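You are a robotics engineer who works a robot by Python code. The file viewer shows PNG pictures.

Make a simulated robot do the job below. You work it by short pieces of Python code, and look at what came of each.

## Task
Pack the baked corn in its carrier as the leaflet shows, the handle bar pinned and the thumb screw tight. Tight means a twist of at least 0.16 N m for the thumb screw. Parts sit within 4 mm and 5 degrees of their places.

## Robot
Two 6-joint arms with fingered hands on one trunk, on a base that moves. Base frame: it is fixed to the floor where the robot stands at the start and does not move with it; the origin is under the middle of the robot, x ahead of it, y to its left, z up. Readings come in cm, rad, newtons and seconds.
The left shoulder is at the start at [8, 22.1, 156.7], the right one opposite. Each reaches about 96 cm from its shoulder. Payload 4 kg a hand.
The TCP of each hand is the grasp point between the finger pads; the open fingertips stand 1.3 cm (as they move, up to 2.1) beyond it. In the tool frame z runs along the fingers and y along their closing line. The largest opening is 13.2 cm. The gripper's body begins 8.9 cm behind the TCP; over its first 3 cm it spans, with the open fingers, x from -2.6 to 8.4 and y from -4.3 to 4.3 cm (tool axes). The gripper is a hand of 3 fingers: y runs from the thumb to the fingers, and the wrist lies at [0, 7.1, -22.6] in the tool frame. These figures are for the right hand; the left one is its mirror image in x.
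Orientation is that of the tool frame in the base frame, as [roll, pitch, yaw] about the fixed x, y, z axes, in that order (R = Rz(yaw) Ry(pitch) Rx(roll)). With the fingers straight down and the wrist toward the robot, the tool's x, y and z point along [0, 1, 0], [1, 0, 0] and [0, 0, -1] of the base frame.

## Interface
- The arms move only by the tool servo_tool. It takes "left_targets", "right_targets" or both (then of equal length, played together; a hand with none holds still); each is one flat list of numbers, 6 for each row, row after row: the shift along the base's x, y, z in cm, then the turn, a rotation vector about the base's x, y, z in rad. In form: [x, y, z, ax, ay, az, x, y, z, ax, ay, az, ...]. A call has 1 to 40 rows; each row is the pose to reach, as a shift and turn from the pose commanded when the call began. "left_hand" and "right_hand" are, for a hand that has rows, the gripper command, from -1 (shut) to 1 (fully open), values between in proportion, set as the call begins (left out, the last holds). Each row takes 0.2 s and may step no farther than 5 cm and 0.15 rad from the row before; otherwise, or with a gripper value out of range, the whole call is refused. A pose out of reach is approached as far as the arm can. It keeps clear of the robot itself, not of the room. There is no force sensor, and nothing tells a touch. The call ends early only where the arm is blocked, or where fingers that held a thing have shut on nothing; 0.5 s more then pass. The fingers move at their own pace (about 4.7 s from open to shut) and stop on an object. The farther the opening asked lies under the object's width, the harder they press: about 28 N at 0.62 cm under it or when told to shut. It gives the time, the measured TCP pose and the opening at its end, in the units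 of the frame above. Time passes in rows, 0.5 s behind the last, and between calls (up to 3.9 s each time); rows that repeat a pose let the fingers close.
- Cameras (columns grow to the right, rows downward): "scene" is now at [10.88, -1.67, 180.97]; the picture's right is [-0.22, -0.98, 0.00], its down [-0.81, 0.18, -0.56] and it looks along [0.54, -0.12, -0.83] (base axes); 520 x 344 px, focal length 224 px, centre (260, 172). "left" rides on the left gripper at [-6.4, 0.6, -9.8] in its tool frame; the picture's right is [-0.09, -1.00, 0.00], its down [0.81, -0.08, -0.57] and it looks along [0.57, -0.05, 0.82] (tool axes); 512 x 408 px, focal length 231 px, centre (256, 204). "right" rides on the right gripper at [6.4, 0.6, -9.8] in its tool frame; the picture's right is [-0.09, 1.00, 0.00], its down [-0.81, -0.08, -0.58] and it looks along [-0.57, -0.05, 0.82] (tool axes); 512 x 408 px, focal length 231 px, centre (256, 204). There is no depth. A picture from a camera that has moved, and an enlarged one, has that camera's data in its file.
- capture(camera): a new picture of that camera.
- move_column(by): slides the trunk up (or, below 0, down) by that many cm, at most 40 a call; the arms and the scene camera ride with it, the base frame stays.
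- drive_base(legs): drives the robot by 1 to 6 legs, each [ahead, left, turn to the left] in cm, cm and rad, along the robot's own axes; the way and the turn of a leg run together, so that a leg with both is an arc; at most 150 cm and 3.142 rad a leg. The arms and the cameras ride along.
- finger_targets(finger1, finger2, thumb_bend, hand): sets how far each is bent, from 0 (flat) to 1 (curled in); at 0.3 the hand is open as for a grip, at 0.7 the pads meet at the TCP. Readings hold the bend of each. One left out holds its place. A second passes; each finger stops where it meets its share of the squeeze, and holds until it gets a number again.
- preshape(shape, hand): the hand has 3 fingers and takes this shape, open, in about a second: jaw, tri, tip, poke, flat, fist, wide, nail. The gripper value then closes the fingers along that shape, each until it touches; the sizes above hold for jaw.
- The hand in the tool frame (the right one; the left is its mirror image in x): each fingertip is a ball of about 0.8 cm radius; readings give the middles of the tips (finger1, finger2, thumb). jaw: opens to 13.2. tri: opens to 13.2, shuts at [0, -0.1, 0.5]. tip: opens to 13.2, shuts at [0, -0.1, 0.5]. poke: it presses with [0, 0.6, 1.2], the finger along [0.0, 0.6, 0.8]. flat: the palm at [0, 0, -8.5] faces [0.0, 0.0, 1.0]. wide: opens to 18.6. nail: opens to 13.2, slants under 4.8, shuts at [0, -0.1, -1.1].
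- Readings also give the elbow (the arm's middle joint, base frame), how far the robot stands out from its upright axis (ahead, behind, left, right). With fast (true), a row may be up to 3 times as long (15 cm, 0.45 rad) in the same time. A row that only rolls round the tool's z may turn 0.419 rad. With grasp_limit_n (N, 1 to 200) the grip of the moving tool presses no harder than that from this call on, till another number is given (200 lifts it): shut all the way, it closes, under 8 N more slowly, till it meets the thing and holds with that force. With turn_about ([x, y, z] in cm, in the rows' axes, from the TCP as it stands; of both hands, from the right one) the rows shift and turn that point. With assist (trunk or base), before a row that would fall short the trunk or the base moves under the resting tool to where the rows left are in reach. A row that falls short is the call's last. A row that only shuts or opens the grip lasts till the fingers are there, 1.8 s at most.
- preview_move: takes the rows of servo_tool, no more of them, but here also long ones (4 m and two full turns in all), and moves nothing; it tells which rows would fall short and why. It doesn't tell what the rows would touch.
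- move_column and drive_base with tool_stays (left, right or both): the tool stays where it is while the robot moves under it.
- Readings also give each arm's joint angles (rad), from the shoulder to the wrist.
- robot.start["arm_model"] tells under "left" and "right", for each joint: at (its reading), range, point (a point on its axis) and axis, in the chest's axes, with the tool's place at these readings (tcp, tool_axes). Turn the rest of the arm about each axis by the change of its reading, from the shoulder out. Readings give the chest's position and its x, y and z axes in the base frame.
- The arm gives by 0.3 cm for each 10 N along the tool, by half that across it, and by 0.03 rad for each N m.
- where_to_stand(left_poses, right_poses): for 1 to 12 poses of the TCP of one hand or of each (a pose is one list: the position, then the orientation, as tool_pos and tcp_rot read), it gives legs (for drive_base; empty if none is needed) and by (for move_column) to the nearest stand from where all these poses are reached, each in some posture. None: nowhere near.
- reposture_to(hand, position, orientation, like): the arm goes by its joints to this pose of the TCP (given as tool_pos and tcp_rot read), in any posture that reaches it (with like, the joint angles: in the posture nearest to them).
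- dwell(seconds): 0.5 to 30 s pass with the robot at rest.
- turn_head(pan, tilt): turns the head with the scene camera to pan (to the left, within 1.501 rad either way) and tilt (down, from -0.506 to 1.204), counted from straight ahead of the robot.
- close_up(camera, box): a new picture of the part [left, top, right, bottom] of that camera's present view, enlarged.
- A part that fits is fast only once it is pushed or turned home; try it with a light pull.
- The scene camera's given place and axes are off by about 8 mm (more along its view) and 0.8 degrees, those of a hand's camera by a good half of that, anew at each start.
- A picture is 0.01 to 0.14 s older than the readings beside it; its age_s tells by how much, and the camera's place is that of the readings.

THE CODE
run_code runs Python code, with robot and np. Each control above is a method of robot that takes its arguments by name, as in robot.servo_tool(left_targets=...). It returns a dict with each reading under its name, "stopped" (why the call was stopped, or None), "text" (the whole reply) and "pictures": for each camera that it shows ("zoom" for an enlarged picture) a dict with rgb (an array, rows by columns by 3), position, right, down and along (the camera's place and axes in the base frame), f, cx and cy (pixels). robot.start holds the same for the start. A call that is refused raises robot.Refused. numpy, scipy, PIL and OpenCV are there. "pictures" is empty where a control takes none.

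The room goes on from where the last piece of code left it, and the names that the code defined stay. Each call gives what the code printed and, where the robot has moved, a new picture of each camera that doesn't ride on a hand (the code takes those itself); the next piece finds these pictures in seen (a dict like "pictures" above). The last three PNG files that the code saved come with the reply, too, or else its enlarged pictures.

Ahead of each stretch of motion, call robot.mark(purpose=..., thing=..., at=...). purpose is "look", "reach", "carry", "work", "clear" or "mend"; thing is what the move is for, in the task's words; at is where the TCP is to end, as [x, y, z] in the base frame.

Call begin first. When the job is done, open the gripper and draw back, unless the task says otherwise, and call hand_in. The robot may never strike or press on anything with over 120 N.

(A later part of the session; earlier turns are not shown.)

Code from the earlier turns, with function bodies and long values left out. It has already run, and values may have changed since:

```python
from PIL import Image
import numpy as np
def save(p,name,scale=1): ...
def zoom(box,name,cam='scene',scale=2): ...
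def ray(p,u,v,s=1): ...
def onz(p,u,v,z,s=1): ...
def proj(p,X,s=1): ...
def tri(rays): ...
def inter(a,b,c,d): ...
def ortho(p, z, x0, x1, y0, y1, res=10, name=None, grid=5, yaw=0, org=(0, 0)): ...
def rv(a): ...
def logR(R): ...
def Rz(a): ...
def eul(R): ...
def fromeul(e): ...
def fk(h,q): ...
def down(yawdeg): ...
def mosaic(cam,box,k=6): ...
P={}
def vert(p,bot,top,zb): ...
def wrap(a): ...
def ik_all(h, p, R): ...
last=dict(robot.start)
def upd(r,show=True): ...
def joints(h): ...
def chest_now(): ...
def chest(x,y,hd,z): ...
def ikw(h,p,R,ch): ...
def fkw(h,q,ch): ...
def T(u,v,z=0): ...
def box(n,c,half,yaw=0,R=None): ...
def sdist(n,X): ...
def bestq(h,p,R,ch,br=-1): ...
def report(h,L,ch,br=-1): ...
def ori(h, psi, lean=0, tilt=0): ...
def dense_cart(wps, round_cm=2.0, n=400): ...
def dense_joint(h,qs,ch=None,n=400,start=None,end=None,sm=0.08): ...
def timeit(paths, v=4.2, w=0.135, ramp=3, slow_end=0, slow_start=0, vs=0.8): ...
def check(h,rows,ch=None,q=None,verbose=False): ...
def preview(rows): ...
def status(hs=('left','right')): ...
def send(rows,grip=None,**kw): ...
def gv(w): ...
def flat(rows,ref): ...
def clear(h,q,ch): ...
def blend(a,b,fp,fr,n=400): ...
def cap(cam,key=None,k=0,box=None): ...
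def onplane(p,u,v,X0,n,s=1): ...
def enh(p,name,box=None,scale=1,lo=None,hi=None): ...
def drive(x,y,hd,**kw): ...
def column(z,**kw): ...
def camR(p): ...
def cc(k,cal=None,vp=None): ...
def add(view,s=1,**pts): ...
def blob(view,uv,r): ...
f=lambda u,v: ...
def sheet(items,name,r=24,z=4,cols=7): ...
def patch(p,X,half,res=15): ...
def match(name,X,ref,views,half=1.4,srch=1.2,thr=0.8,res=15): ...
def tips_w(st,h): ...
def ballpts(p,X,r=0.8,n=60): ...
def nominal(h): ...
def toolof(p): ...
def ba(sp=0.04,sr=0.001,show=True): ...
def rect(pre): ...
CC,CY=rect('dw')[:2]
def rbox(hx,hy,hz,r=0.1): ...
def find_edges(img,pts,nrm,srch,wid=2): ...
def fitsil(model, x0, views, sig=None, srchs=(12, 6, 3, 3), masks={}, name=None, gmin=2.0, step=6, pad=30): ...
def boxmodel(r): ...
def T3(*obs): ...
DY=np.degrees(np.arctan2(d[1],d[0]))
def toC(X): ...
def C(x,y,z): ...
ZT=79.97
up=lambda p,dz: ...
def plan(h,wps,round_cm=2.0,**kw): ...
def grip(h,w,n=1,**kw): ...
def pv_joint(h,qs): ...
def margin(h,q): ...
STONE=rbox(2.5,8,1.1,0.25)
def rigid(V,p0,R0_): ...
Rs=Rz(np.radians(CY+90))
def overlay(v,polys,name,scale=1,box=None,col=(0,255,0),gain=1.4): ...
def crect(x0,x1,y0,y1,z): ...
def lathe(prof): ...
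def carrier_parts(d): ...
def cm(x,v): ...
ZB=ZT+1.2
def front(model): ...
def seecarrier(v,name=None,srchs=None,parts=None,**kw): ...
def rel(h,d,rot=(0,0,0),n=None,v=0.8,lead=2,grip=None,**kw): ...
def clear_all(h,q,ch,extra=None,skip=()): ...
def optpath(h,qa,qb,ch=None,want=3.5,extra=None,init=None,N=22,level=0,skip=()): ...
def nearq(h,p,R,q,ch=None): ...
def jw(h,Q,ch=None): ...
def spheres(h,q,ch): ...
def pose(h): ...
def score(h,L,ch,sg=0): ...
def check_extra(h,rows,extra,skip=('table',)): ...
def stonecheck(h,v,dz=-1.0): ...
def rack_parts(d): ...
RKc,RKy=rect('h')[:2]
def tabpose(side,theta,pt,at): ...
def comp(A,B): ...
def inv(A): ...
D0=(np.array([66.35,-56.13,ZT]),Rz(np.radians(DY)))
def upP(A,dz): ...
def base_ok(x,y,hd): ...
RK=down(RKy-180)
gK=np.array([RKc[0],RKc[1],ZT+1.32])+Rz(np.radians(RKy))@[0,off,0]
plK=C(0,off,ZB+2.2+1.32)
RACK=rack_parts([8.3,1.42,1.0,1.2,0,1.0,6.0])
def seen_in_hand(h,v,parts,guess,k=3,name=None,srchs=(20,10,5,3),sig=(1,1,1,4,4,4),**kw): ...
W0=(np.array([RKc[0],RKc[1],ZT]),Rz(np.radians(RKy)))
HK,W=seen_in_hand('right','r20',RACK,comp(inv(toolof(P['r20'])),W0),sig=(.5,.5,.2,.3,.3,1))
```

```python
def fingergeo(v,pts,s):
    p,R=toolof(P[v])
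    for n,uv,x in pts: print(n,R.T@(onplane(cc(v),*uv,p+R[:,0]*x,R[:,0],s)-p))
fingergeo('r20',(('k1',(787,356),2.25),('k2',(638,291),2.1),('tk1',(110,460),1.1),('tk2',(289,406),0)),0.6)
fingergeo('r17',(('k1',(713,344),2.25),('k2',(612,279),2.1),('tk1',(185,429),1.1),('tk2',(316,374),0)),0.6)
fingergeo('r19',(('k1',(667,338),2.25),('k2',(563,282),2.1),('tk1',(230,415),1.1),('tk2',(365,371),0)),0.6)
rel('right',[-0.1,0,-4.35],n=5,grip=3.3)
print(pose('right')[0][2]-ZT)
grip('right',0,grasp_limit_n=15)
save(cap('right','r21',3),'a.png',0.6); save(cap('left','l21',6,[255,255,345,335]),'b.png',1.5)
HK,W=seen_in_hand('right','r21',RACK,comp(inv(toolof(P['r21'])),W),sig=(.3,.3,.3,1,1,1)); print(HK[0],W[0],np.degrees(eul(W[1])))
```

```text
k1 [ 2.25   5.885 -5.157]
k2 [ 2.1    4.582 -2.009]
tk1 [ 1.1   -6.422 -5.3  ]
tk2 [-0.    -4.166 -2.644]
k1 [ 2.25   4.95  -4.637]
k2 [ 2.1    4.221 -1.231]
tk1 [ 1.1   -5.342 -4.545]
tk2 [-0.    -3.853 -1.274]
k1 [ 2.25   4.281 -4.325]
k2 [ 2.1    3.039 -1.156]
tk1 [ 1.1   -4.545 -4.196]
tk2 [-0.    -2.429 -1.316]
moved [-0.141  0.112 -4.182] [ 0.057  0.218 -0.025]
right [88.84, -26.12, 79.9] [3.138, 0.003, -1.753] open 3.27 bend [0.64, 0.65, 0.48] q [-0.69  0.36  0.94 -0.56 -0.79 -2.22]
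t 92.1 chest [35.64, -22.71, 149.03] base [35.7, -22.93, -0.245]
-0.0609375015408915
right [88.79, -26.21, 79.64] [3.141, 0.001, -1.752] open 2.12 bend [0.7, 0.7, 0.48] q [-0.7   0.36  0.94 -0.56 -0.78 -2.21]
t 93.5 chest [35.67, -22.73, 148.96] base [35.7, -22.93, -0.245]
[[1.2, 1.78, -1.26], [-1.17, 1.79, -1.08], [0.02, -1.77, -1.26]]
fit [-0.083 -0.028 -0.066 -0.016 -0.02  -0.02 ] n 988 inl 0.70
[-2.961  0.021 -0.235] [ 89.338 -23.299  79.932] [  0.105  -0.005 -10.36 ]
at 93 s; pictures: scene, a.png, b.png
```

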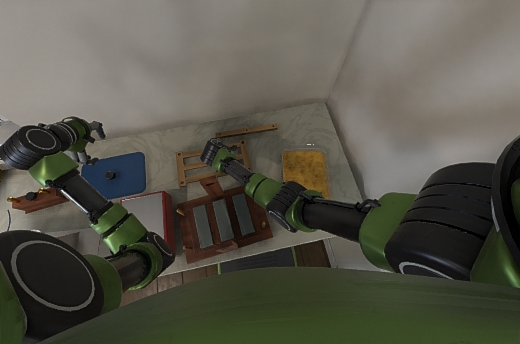

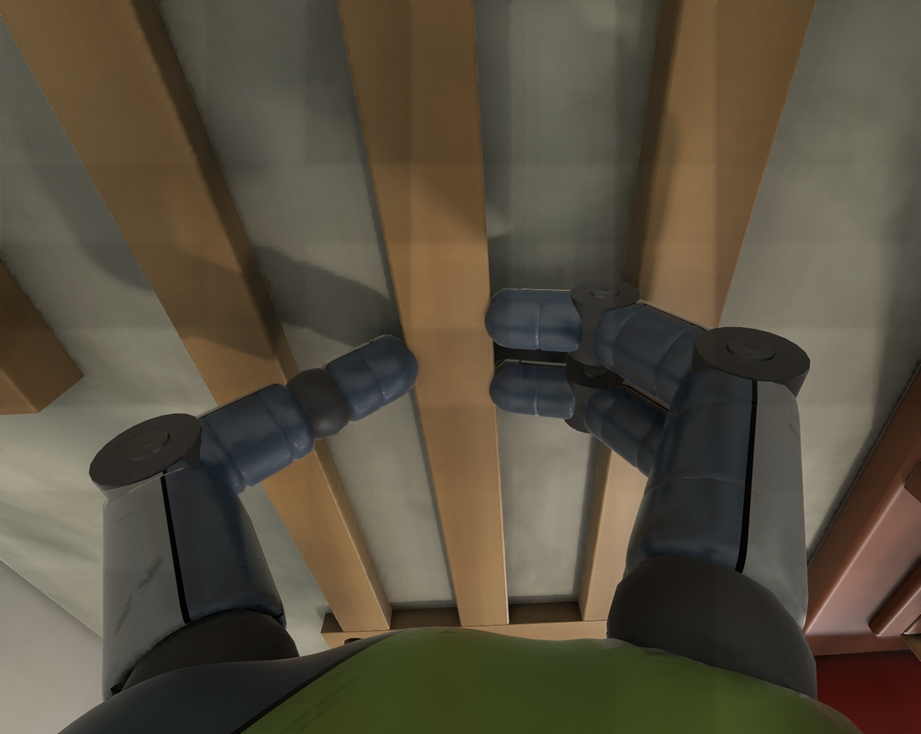

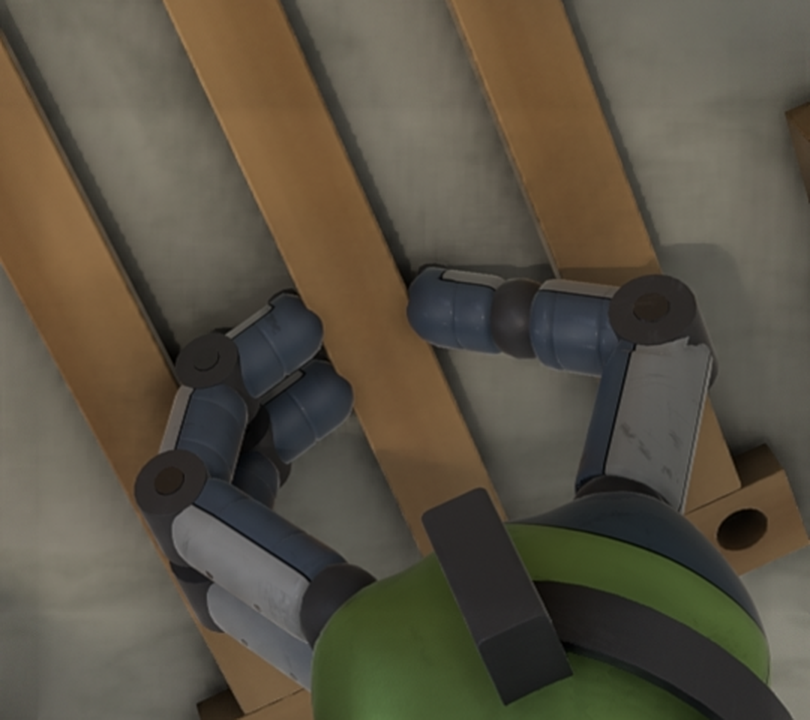

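```python
robot.mark(purpose='carry',thing='rack onto the four dowels',at=up(plK,-1.6).tolist())
rel('right',[0,0,3.2],n=4)
HK2,W=seen_in_hand('right','r22',RACK,HK,sig=(.1,.1,1,4,4,1)); print(HK2[0],W[0],np.degrees(eul(W[1])),last['right_fingertips'])
save(P['r22'],'a.png',0.6); save(cap('left','l22',6,[255,265,345,345]),'b.png',1.5)
```

```text
moved [0.021 0.04  3.208] [-0.038  0.031 -0.017]
right [88.77, -26.2, 82.88] [3.141, 0.0, -1.754] open 2.04 bend [0.7, 0.7, 0.48] q [-0.7   0.32  1.09 -0.52 -0.88 -2.28]
t 94.8 chest [35.68, -22.73, 148.96] base [35.69, -22.93, -0.245]
fit [ 0.059  0.144  0.199 -2.093 -0.514 -0.378] n 586 inl 0.49
[-3.114 -0.011 -0.433] [ 89.455 -23.085  83.306] [ -1.887  -0.843 -10.643] [[1.2, 1.83, -1.05], [-1.17, 1.78, -0.95], [0.02, -1.77, -1.26]]
at 95 s; pictures: scene, a.png, b.png
```

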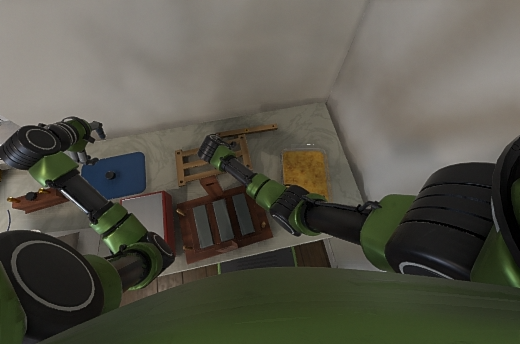

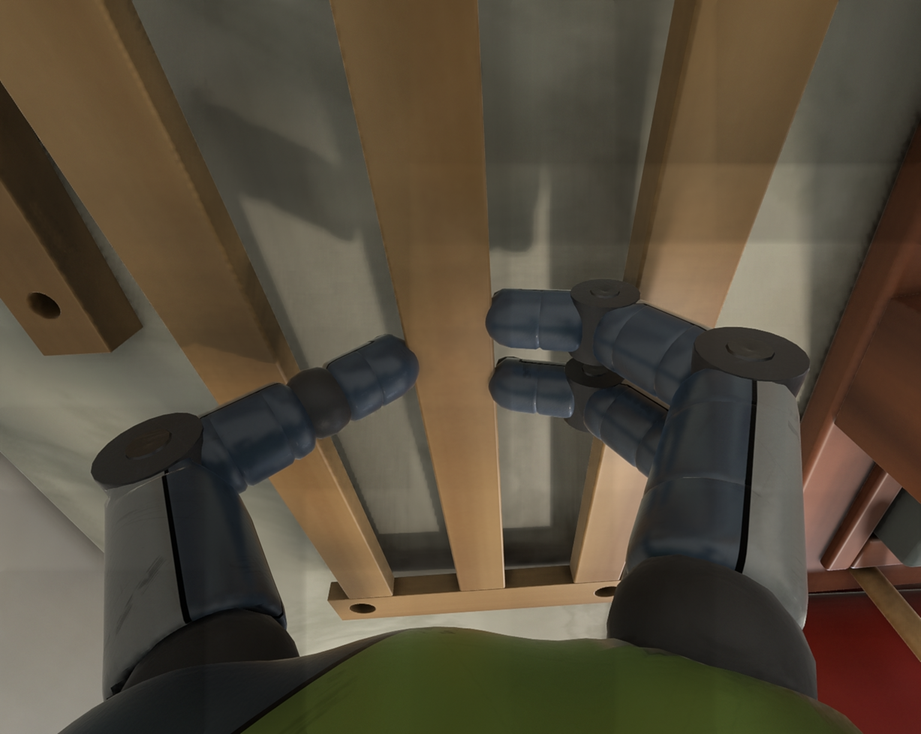

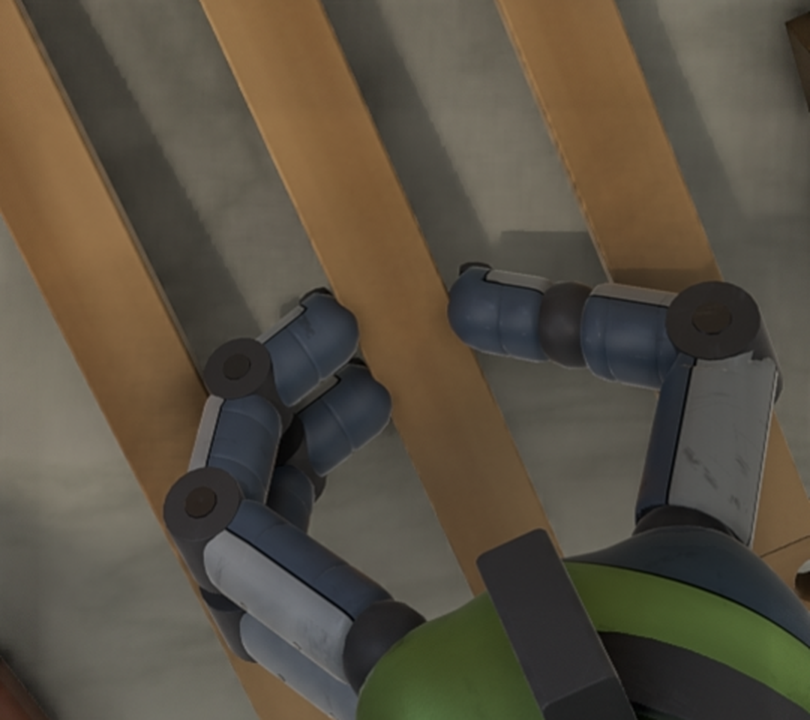

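```python
cap('scene','s22',6,[170,135,290,255]); cap('left','l22b',4,[200,215,360,350])
def fitworld(parts,W,views,srchs=(12,6,3,3),sig=(1,1,1,4,4,4),**kw):
    x=fitsil(front(rigid(parts,*W)),np.zeros(6),views,sig=sig,srchs=srchs,**kw); W=(W[0]+x[:3],rv(np.radians(x[3:]))@W[1]); print(' ->',W[0],np.degrees(eul(W[1]))); return W
Wg=(np.array([89.4,-23.25,82.95]),Rz(np.radians(-10.4))@rv([np.radians(-4),0,0]))
W=fitworld(RACK,Wg,['r22'],srchs=(20,10,5,3),sig=(.2,.2,1,4,4,1))
HK=comp(inv(toolof(P['r22'])),W); print(HK[0])
W2=fitworld(RACK,W,['s22','l22b','r22'],name='a.png')
```

```text
fit [ 0.381  2.124 -0.391 -1.788 -0.855  0.104] n 1036 inl 0.63
 -> [ 89.781 -21.126  82.559] [ -5.606  -1.162 -10.28 ]
[-5.098  0.017  0.316]
fit [ 0.05   0.303 -0.086 -0.272  0.012  0.019] n 1823 inl 0.54
 -> [ 89.832 -20.823  82.474] [ -5.875  -1.199 -10.255]
at 95 s; pictures: a.png
```

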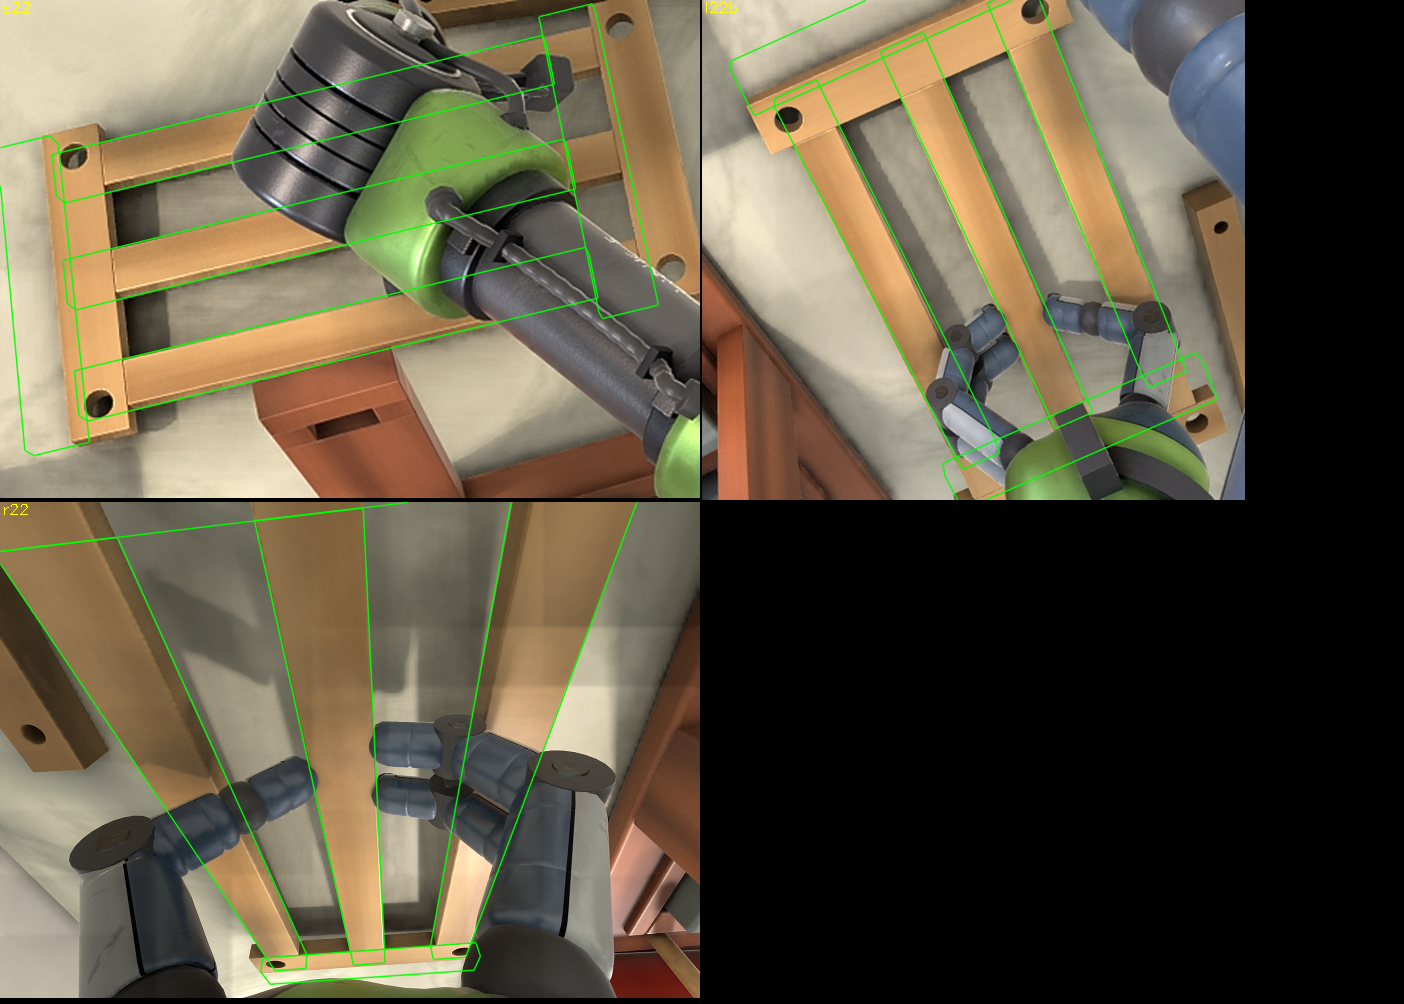

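```python
RACKH=RACK+[lathe([(0.68,1.0),(0.68,0.99)])+[a*6.81,b*14.41,0] for a in(-1,1) for b in(-1,1)]
W=fitworld(RACKH,(W2[0]-W2[1][:,1]*2.65,W2[1]),['s22','l22b','r22'],srchs=(8,4,3))
HK=comp(inv(toolof(P['r22'])),W); print(HK[0],np.degrees(eul(HK[1])))
Wt=(np.array([89.4,-23.4,90]),Rz(np.radians(-9)))
rows=plan('right',[comp(Wt,inv(HK))],v=2.5); send(rows,grasp_limit_n=20)
HK2,W=seen_in_hand('right','r23',RACKH,HK,sig=(.05,.05,.3,4,4,1),srchs=(12,6,3)); print(HK2[0],np.degrees(eul(HK2[1])),W[0],np.degrees(eul(W[1])),last['right_fingertips'])
save(P['r23'],'a.png',0.6)
```

```text
fit [ 0.029  0.153 -0.015  0.006  0.015 -0.006] n 2205 inl 0.52
 -> [ 89.386 -23.262  82.73 ] [ -5.872  -1.184 -10.261]
[-2.926  0.025  0.142] [174.052   1.225 -90.026]
right 5 rows; margin(j,row) (0.53, 5, 4) clear (2.8, 'fore-postB', 0) maxstep 0.10 sing 0.89 q_end [-0.64  0.27  1.37 -0.31 -1.02 -2.47]
right err [ 0.022  0.023 -0.042] [-0.176  0.038  0.126]
right [88.99, -26.27, 89.86] [3.119, 0.101, -1.726] open 2.0 bend [0.7, 0.7, 0.48] q [-0.64  0.26  1.38 -0.31 -1.03 -2.47]
t 96.3 chest [35.7, -22.73, 148.96] base [35.7, -22.93, -0.245]
fit [ 0.026 -0.017  0.046  0.492  0.245 -0.295] n 1060 inl 0.73
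[-2.918 -0.003  0.095] [174.506   0.937 -89.702] [ 89.444 -23.392  89.928] [ 0.248  0.273 -9.183] [[1.18, 1.83, -1.19], [-1.21, 1.75, -1.17], [0.02, -1.77, -1.26]]
at 96 s; pictures: scene, a.png
```

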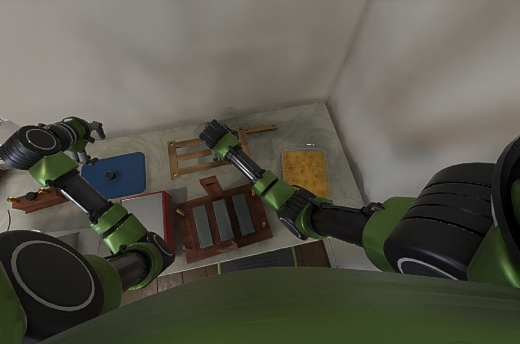

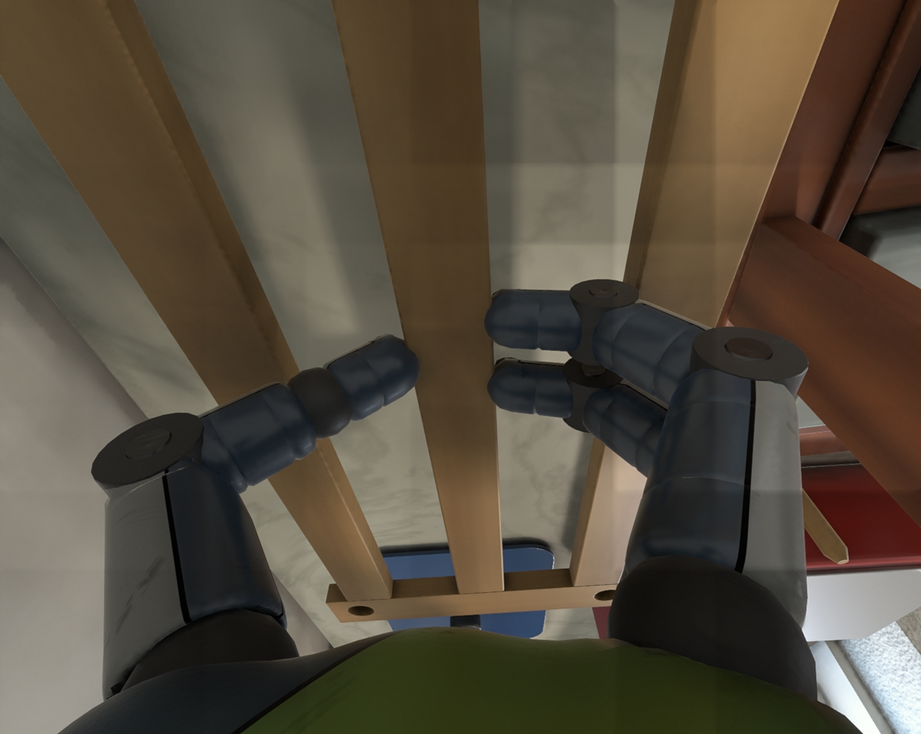

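```python
HK=HK2; RCY=Rz(np.radians(CY))
wps=[(np.array([88.5,-23.2,102.6]),Rz(np.radians(-8))),(C(0,-1,102.6),RCY),(C(0,0,97),RCY),(C(0,0,90.9),RCY)]
rows=plan('right',[comp(w,inv(HK)) for w in wps],round_cm=1.5,v=3.0)
EXK=np.array([(*(HK[0]+HK[1]@[x,y,0.5]),0.5) for x in(-6.8,0,6.8) for y in np.linspace(-15.4,15.4,9)])
check_extra('right',rows['right'],EXK,skip=('table','dwFL','dwFR','dwBL','dwBR'))
S,r_,_=spheres('left',joints('left'),chest_now())
print(min((np.linalg.norm((p+EXK[:,:3]@R.T)[:,None]-S[None],axis=-1)-r_).min() for p,R in rows['right']))
preview(rows); report('right',[('final',*comp((C(0,0,ZB+2.2),RCY),inv(HK)))],chest_now())
```

```text
right 18 rows; margin(j,row) (0.32, 2, 12) clear (0.8, 'tip-postB', 8) maxstep 0.10 sing 1.05 q_end [-1.13 -0.23  1.96 -0.53 -1.28 -2.08]
load (2.1, 'postB', 6)
2.9918942466240424
every row is in reach
right fingertips at the last pose, as now bent (base frame): [[61.2, -22.8, 91.9], [61.6, -20.4, 92.0], [64.9, -22.0, 92.0]]
  right final (array([-1.13, -0.22,  1.73, -0.58, -1.09, -1.96]), np.float64(0.74), (0.7, 'wrist-postF'))
at 96 s; pictures: scene
```

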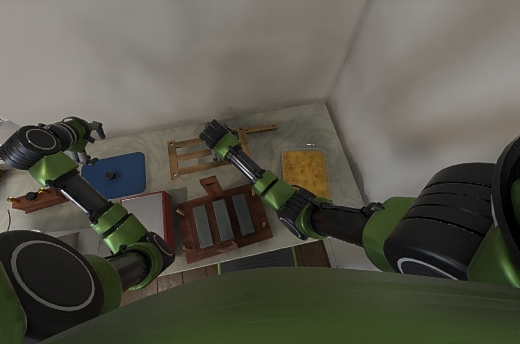

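```python
send(rows)
HK2,W=seen_in_hand('right','r24',RACKH,HK,k=4,sig=(.05,.05,.3,4,4,1),srchs=(12,6,3)); print(HK2[0],np.degrees(eul(HK2[1])),toC(W[0]),np.degrees(eul(W[1])))
c_=seecarrier('r24'); print('hand: rel',toC(W[0]-c_[:3]),np.degrees(eul(W[1]))-c_[3:]-[0,0,CY])
cap('scene','s24',6,[165,175,285,268]); cap('left','l24',6,[120,255,260,408])
for v in('s24','l24'):
    Wv=fitworld(RACKH,W,[v],srchs=(8,4,3),sig=(1,1,.1,1,1,1)); c_=seecarrier(v); print(v,'rel',toC(Wv[0]-c_[:3]),np.degrees(eul(Wv[1]))-c_[3:]-[0,0,CY])
save(P['r24'],'a.png',0.5); save(P['s24'],'b.png',1.5); save(P['l24'],'c.png')
```

```text
right err [0.068 0.07  0.141] [ 0.135 -0.077  0.051]
right [63.26, -21.66, 90.85] [3.127, 0.098, -1.669] open 2.0 bend [0.7, 0.7, 0.48] q [-1.14 -0.24  1.97 -0.53 -1.29 -2.08]
t 100.4 chest [35.52, -22.85, 149.05] base [35.7, -22.93, -0.245]
fit [-0.002 -0.223  0.102  1.943  0.519 -0.199] n 1214 inl 0.70
[-2.707 -0.02  -0.029] [176.389   0.244 -89.443] [ 0.067 -0.121 91.158] [ 2.048  0.66  -5.951]
fit [ 0.011 -0.058 -0.008  0.019 -0.041  0.053] n 1125 inl 0.67
hand: rel [ 0.049 -0.065 91.166] [ 2.029  0.701 -0.106]
fit [-0.149  0.152  0.395  1.577  0.892  0.408] n 635 inl 0.71
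 -> [ 63.377 -18.781  91.553] [ 3.528  1.705 -5.512]
fit [ 0.008  0.047 -0.223  0.144 -0.071 -0.011] n 699 inl 0.66
s24 rel [-0.1   -0.033 91.776] [3.384 1.776 0.397]
fit [-0.234  0.025 -0.05  -0.035  0.869  0.371] n 431 inl 0.65
 -> [ 63.292 -18.907  91.108] [ 1.926  1.521 -5.582]
fit [-0.075  0.079  0.033 -0.017  0.065  0.043] n 906 inl 0.70
l24 rel [-0.085 -0.192 91.075] [1.943 1.457 0.273]
at 100 s; pictures: scene, a.png, b.png, c.png
```

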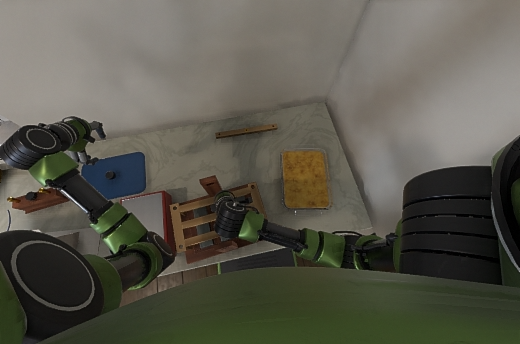

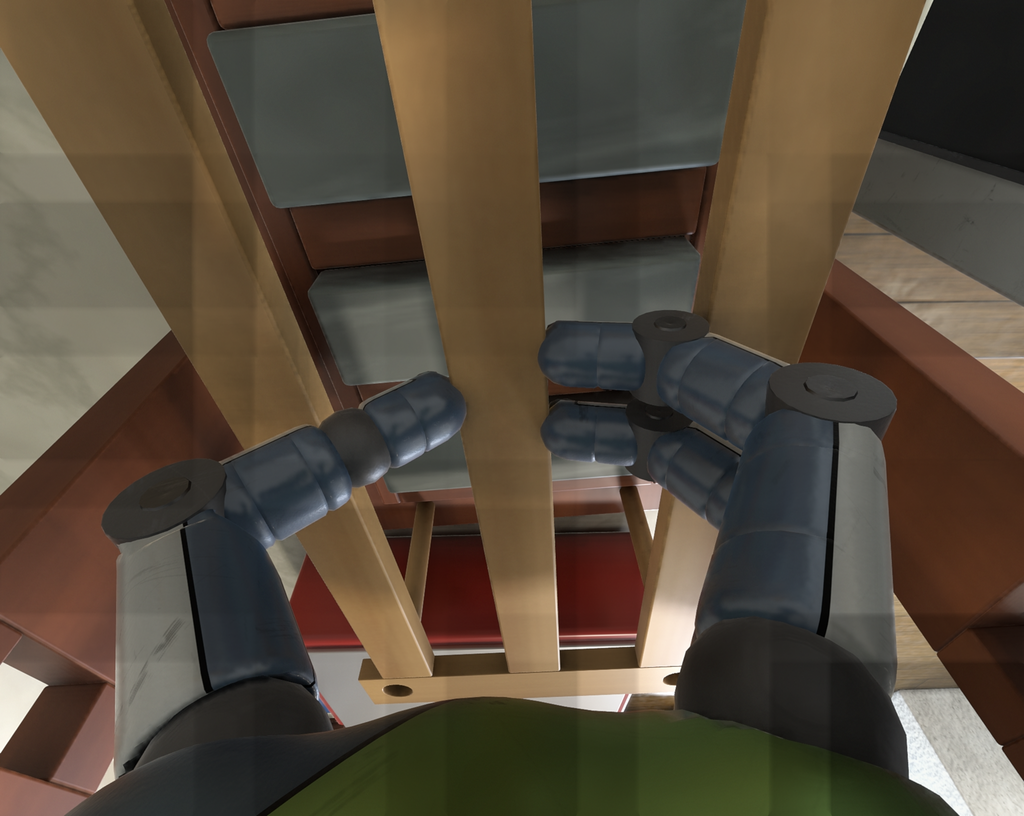

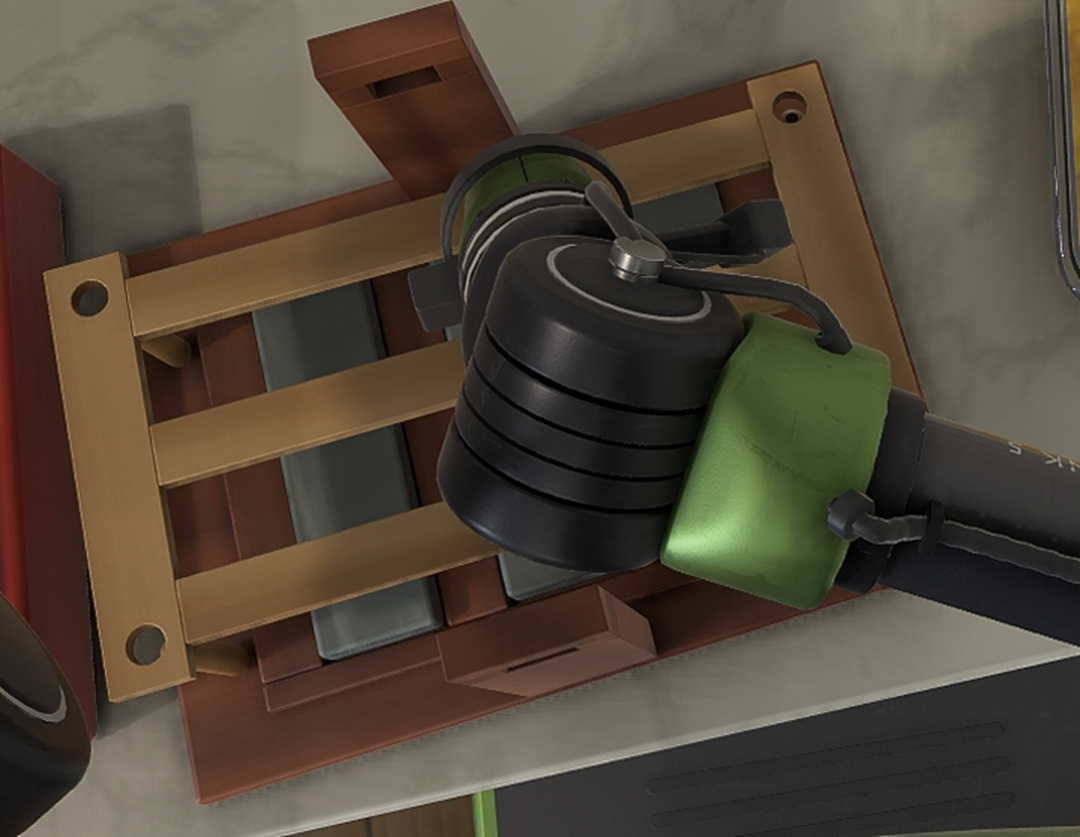

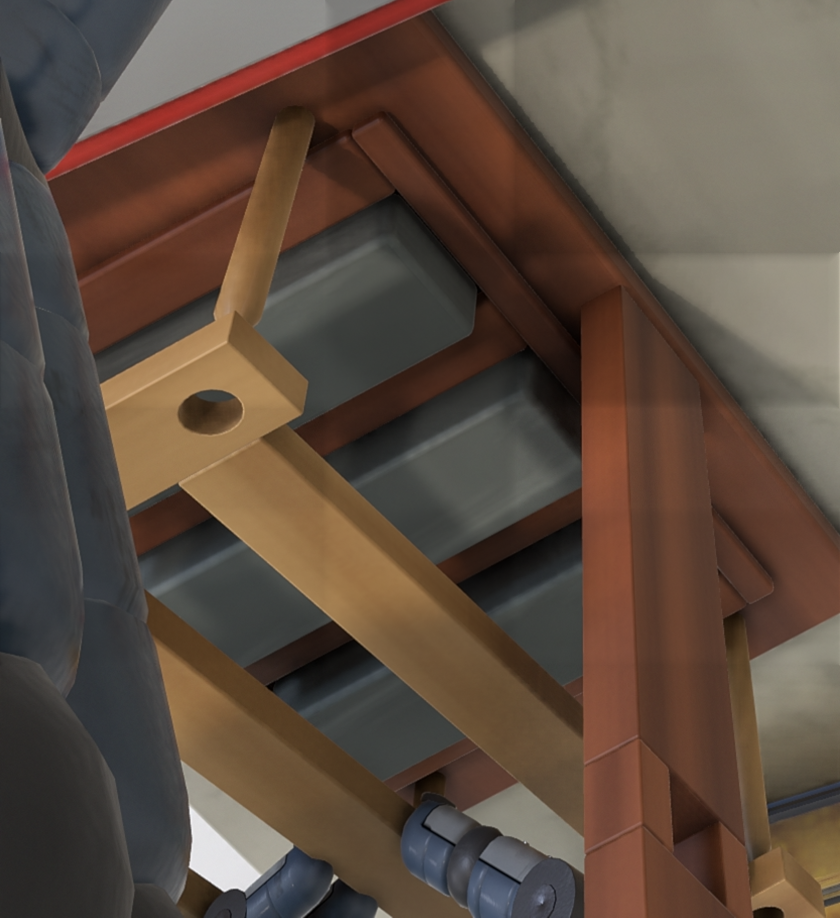

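```python
def objrel(h,Wnow,Wt):
    p,R=pose(h); dR=Wt[1]@Wnow[1].T; return Wt[0]+dR@(p-Wnow[0])-p,np.degrees(logR(dR))
Wn=(C(-0.03,-0.1,91.12),RCY@fromeul(np.radians([2.0,1.1,0.12])))
d,rot=objrel('right',Wn,(C(0,0,87.8),RCY)); print(d,rot)
rel('right',d,rot,n=6)
HK2,W=seen_in_hand('right','r25',RACKH,HK2,k=3,sig=(.05,.05,.3,4,4,1),srchs=(12,6,3)); print(HK2[0],np.degrees(eul(HK2[1])),toC(W[0]),np.degrees(eul(W[1])))
save(cap('scene','s25',6,[165,175,285,268]),'a.png'); save(cap('left','l25',6,[120,255,260,408]),'b.png',0.7); seecarrier('s25')
```

```text
[ 0.039  0.089 -3.222] [-2.101 -0.891 -0.101]
moved [-0.095 -0.008 -3.301] [-1.913 -0.703 -0.322]
right [63.15, -21.69, 87.6] [-3.14, 0.066, -1.673] open 2.01 bend [0.7, 0.7, 0.48] q [-1.16 -0.22  1.86 -0.59 -1.24 -2.01]
t 101.9 chest [35.65, -22.77, 148.96] base [35.7, -22.93, -0.245]
fit [-0.029  0.074 -0.08  -1.333  1.404  0.596] n 1071 inl 0.70
[-2.773  0.016  0.056] [174.915  -1.049 -89.943] [-0.039 -0.036 87.639] [-1.252  1.048 -5.712]
fit [ 0.001 -0.037 -0.128 -0.045 -0.086  0.021] n 715 inl 0.66
at 102 s; pictures: scene, a.png, b.png
```

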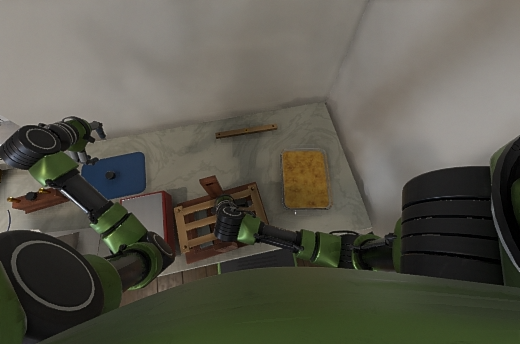

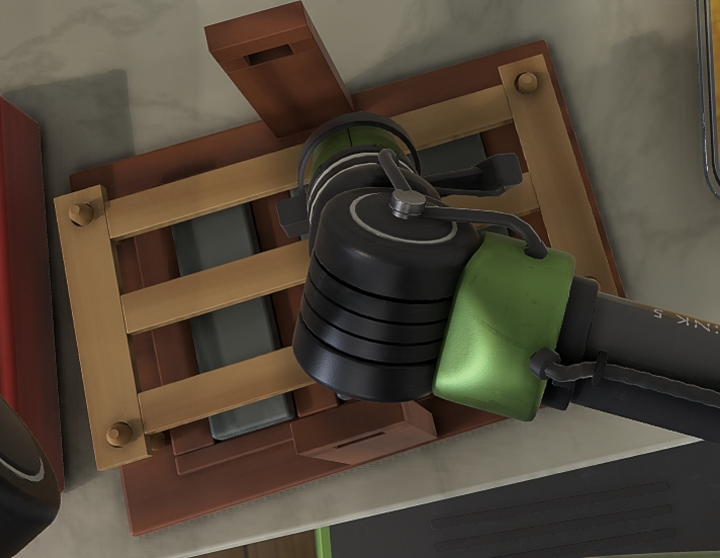

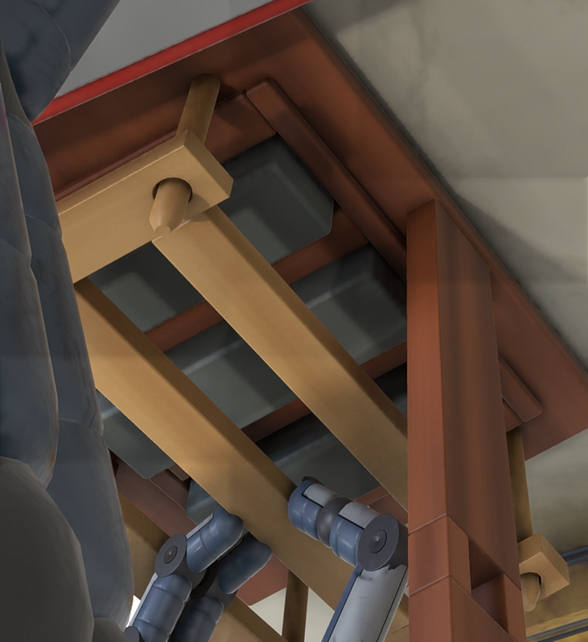

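```python
rel('right',[0,0,-4.25],[0.8,0,0],n=5)
robot.mark(purpose='clear',thing='rack',at=up(plK,5).tolist())
grip('right',3.5)
cap('scene','s26',6,[165,140,345,268]); cap('left','l26',6,[120,255,330,408])
W=fitworld(RACKH,(C(0,0,ZB+2.2),RCY),['s26','l26'],srchs=(6,3,3)); print(toC(W[0]))
ims=[ortho(cc('s26'),z,-17,17,-12,12,26,None,2,np.radians(DY),D0[0]) for z in(84.06,85.0)]
Image.fromarray((np.hstack(ims)*1.4).clip(0,255).astype(np.uint8)).save('a.png'); save(P['l26'],'b.png')
for v,uv in (('l24',(420,10)),('l24',(55,178))): print(toC(onz(cc(v),*uv,87.9)))
overlay('r24',[[C(-8,20.4,87.95),C(12,18.7,87.95)]],'c.png',1,[500,950,1450,1400])
```

```text
moved [ 0.073  0.081 -3.668] [ 1.116 -0.522  0.034]
right [63.25, -21.57, 83.9] [-3.134, 0.087, -1.671] open 1.8 bend [0.71, 0.71, 0.51] q [-1.16 -0.22  1.75 -0.61 -1.13 -1.94]
t 103.3 chest [35.4, -22.95, 149.0] base [35.69, -22.93, -0.245]
right [63.29, -21.57, 83.42] [-3.14, 0.08, -1.673] open 3.55 bend [0.65, 0.64, 0.48] q [-1.16 -0.22  1.74 -0.61 -1.12 -1.94]
t 104.9 chest [35.6, -22.77, 149.03] base [35.7, -22.92, -0.245]
[[1.23, 2.57, -1.1], [-1.16, 2.59, -1.08], [-0.05, -2.69, -1.22]]
fit [-0.137  0.077  0.067 -0.133 -0.454  0.059] n 1050 inl 0.64
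 -> [ 63.335 -18.728  83.437] [-0.086 -0.465 -5.84 ]
[-0.144  0.062 83.437]
[14.941 18.951 87.9  ]
[ 4.539 19.738 87.9  ]
at 105 s; pictures: scene, a.png, b.png, c.png
```

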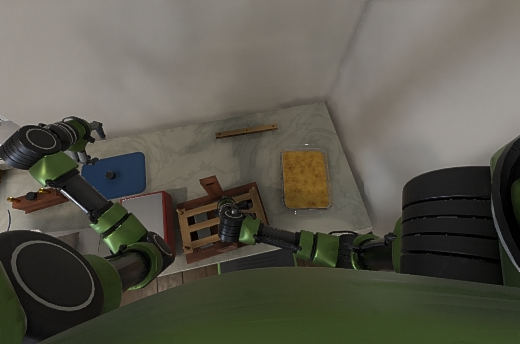

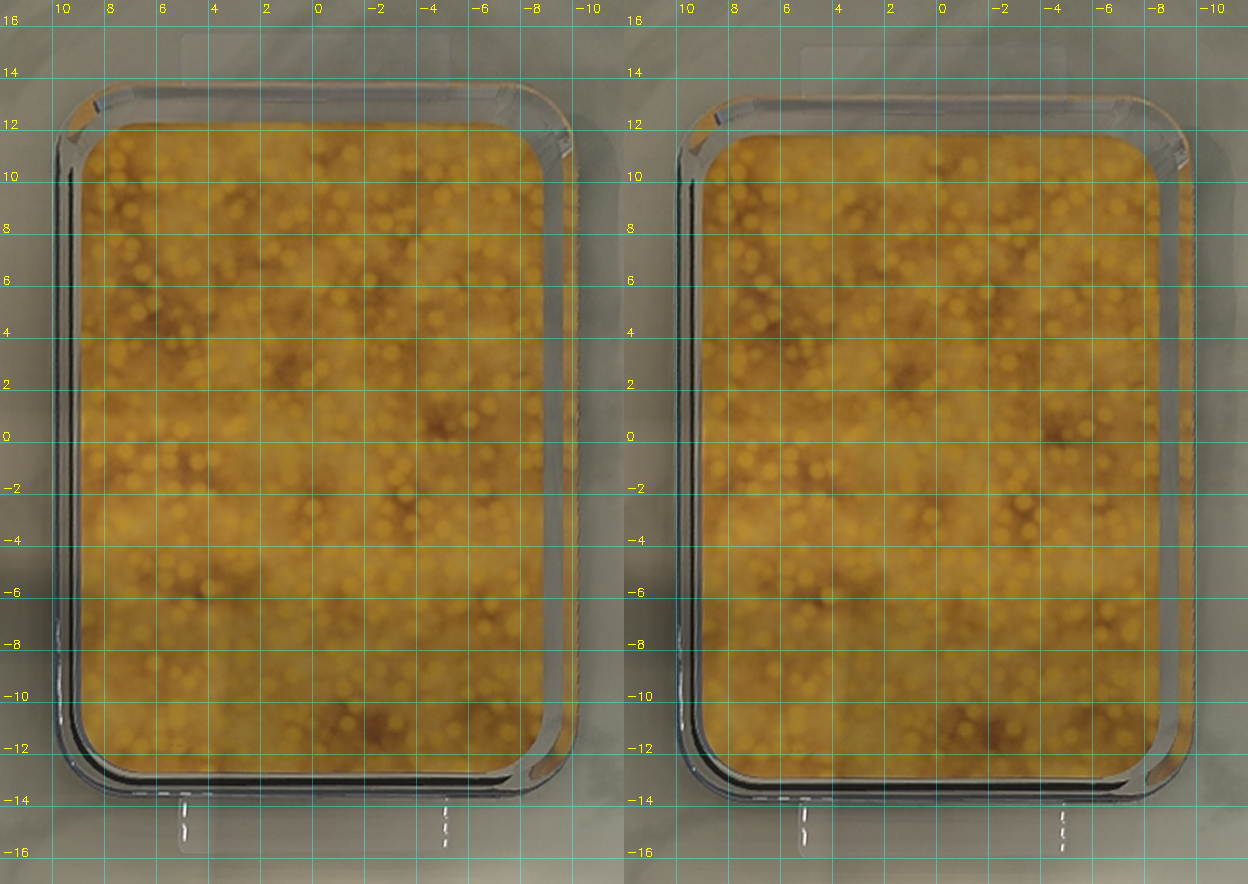

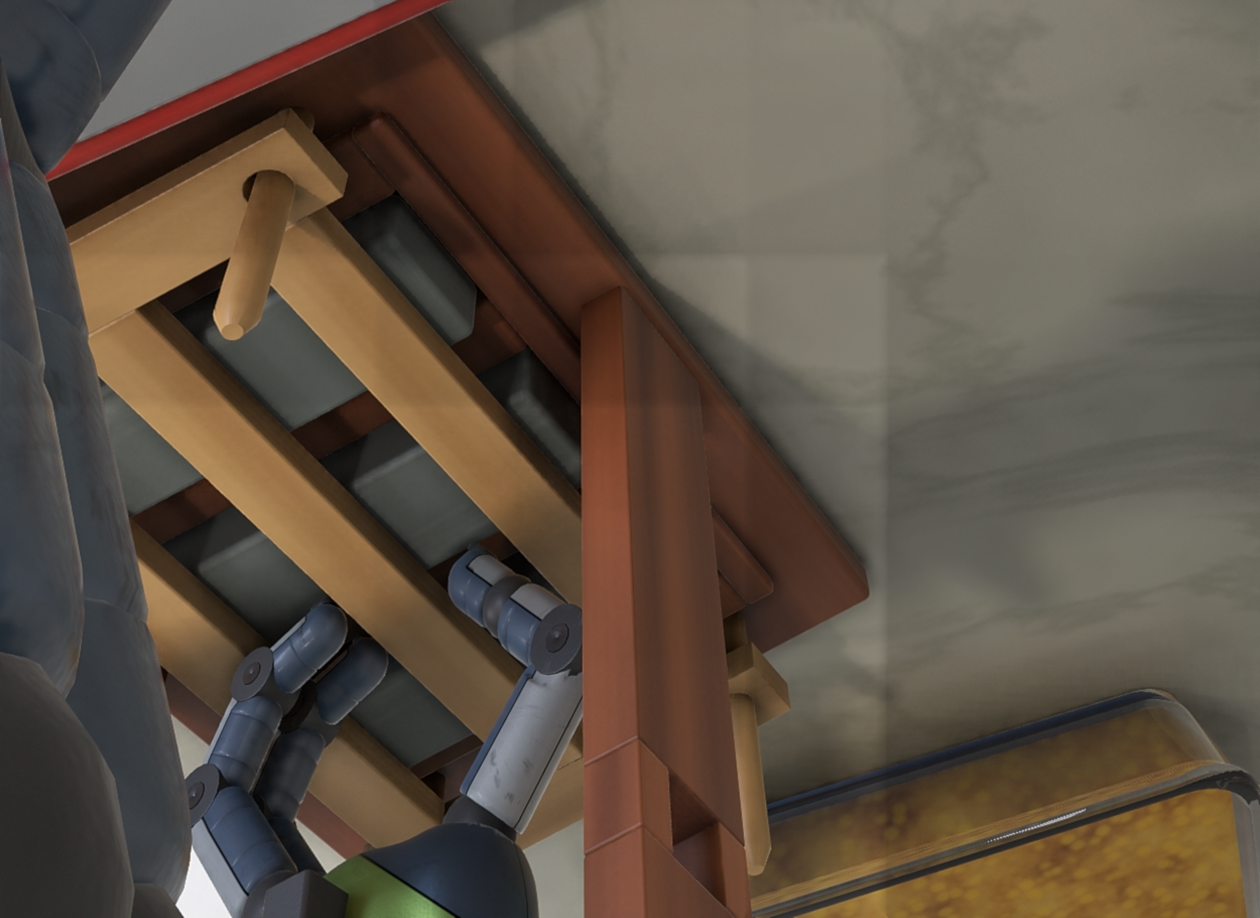

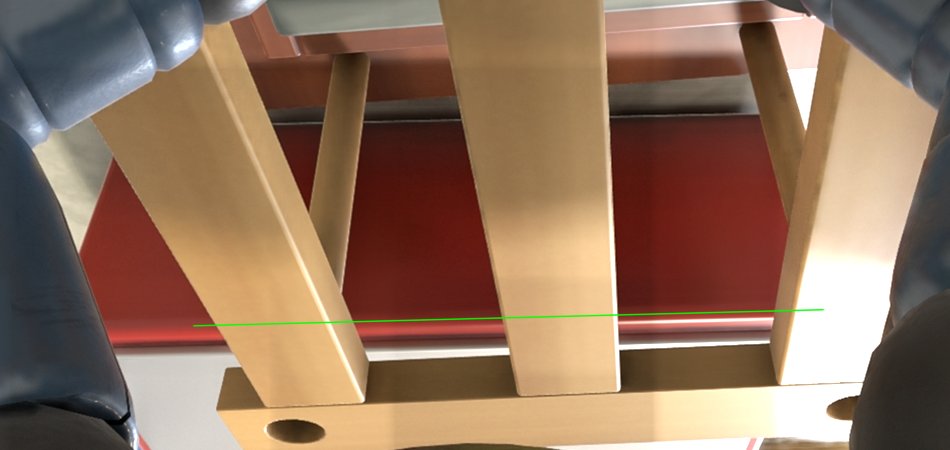

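```python
def rrect(hx,hy,r,z,n=7):
    a=np.linspace(0,np.pi/2,n); c=np.c_[hx-r+r*np.cos(a),hy-r+r*np.sin(a),np.full(n,z)]
    return np.concatenate([c*[i,j,1] for i in(-1,1) for j in(-1,1)])
def tabs(x): return [rbox((x[0]-13.6)/2,x[1],(x[3]-x[2])/2,0.2)+[s*(x[0]+13.6)/2,0,(x[2]+x[3])/2] for s in(-1,1)]
def dm(x,v): return [b@Rz(np.radians(x[2])).T+[x[0],x[1],ZT] for b in tabs(x[3:])]
xt=fitsil(front(dm),[66.27,-56.13,DY,15.7,5.1,4.25,4.85],['l3z','r4z','r2z','r3z','r1z','l5'],sig=[.1,.1,.2,1,1,1,1],srchs=(10,5,3),gmin=0.8,name='a.png')
def dm2(x,v): return [b@Rz(np.radians(x[2])).T+[x[0],x[1],ZT] for b in [np.r_[rrect(x[3],x[4],x[5],x[6]),rrect(x[3],x[4],x[5],x[6]-0.3),rrect(x[3]-x[7],x[4]-x[7],2.0,0.1)]]]
xd=fitsil(dm2,[66.27,-56.13,DY,13.6,9.85,3.0,5.0,1.3],['l3z','s26','r2z','r3z','r1z','l5','s0'],srchs=(10,5,3),gmin=0.8,name='b.png')
```

```text
fit [ 66.191 -55.989 -22.244  15.637   5.133   4.054   4.833] n 947 inl 0.66
fit [ 66.243 -56.056 -21.995  13.501   9.82    2.623   5.105   1.444] n 1610 inl 0.61
at 105 s; pictures: a.png
```

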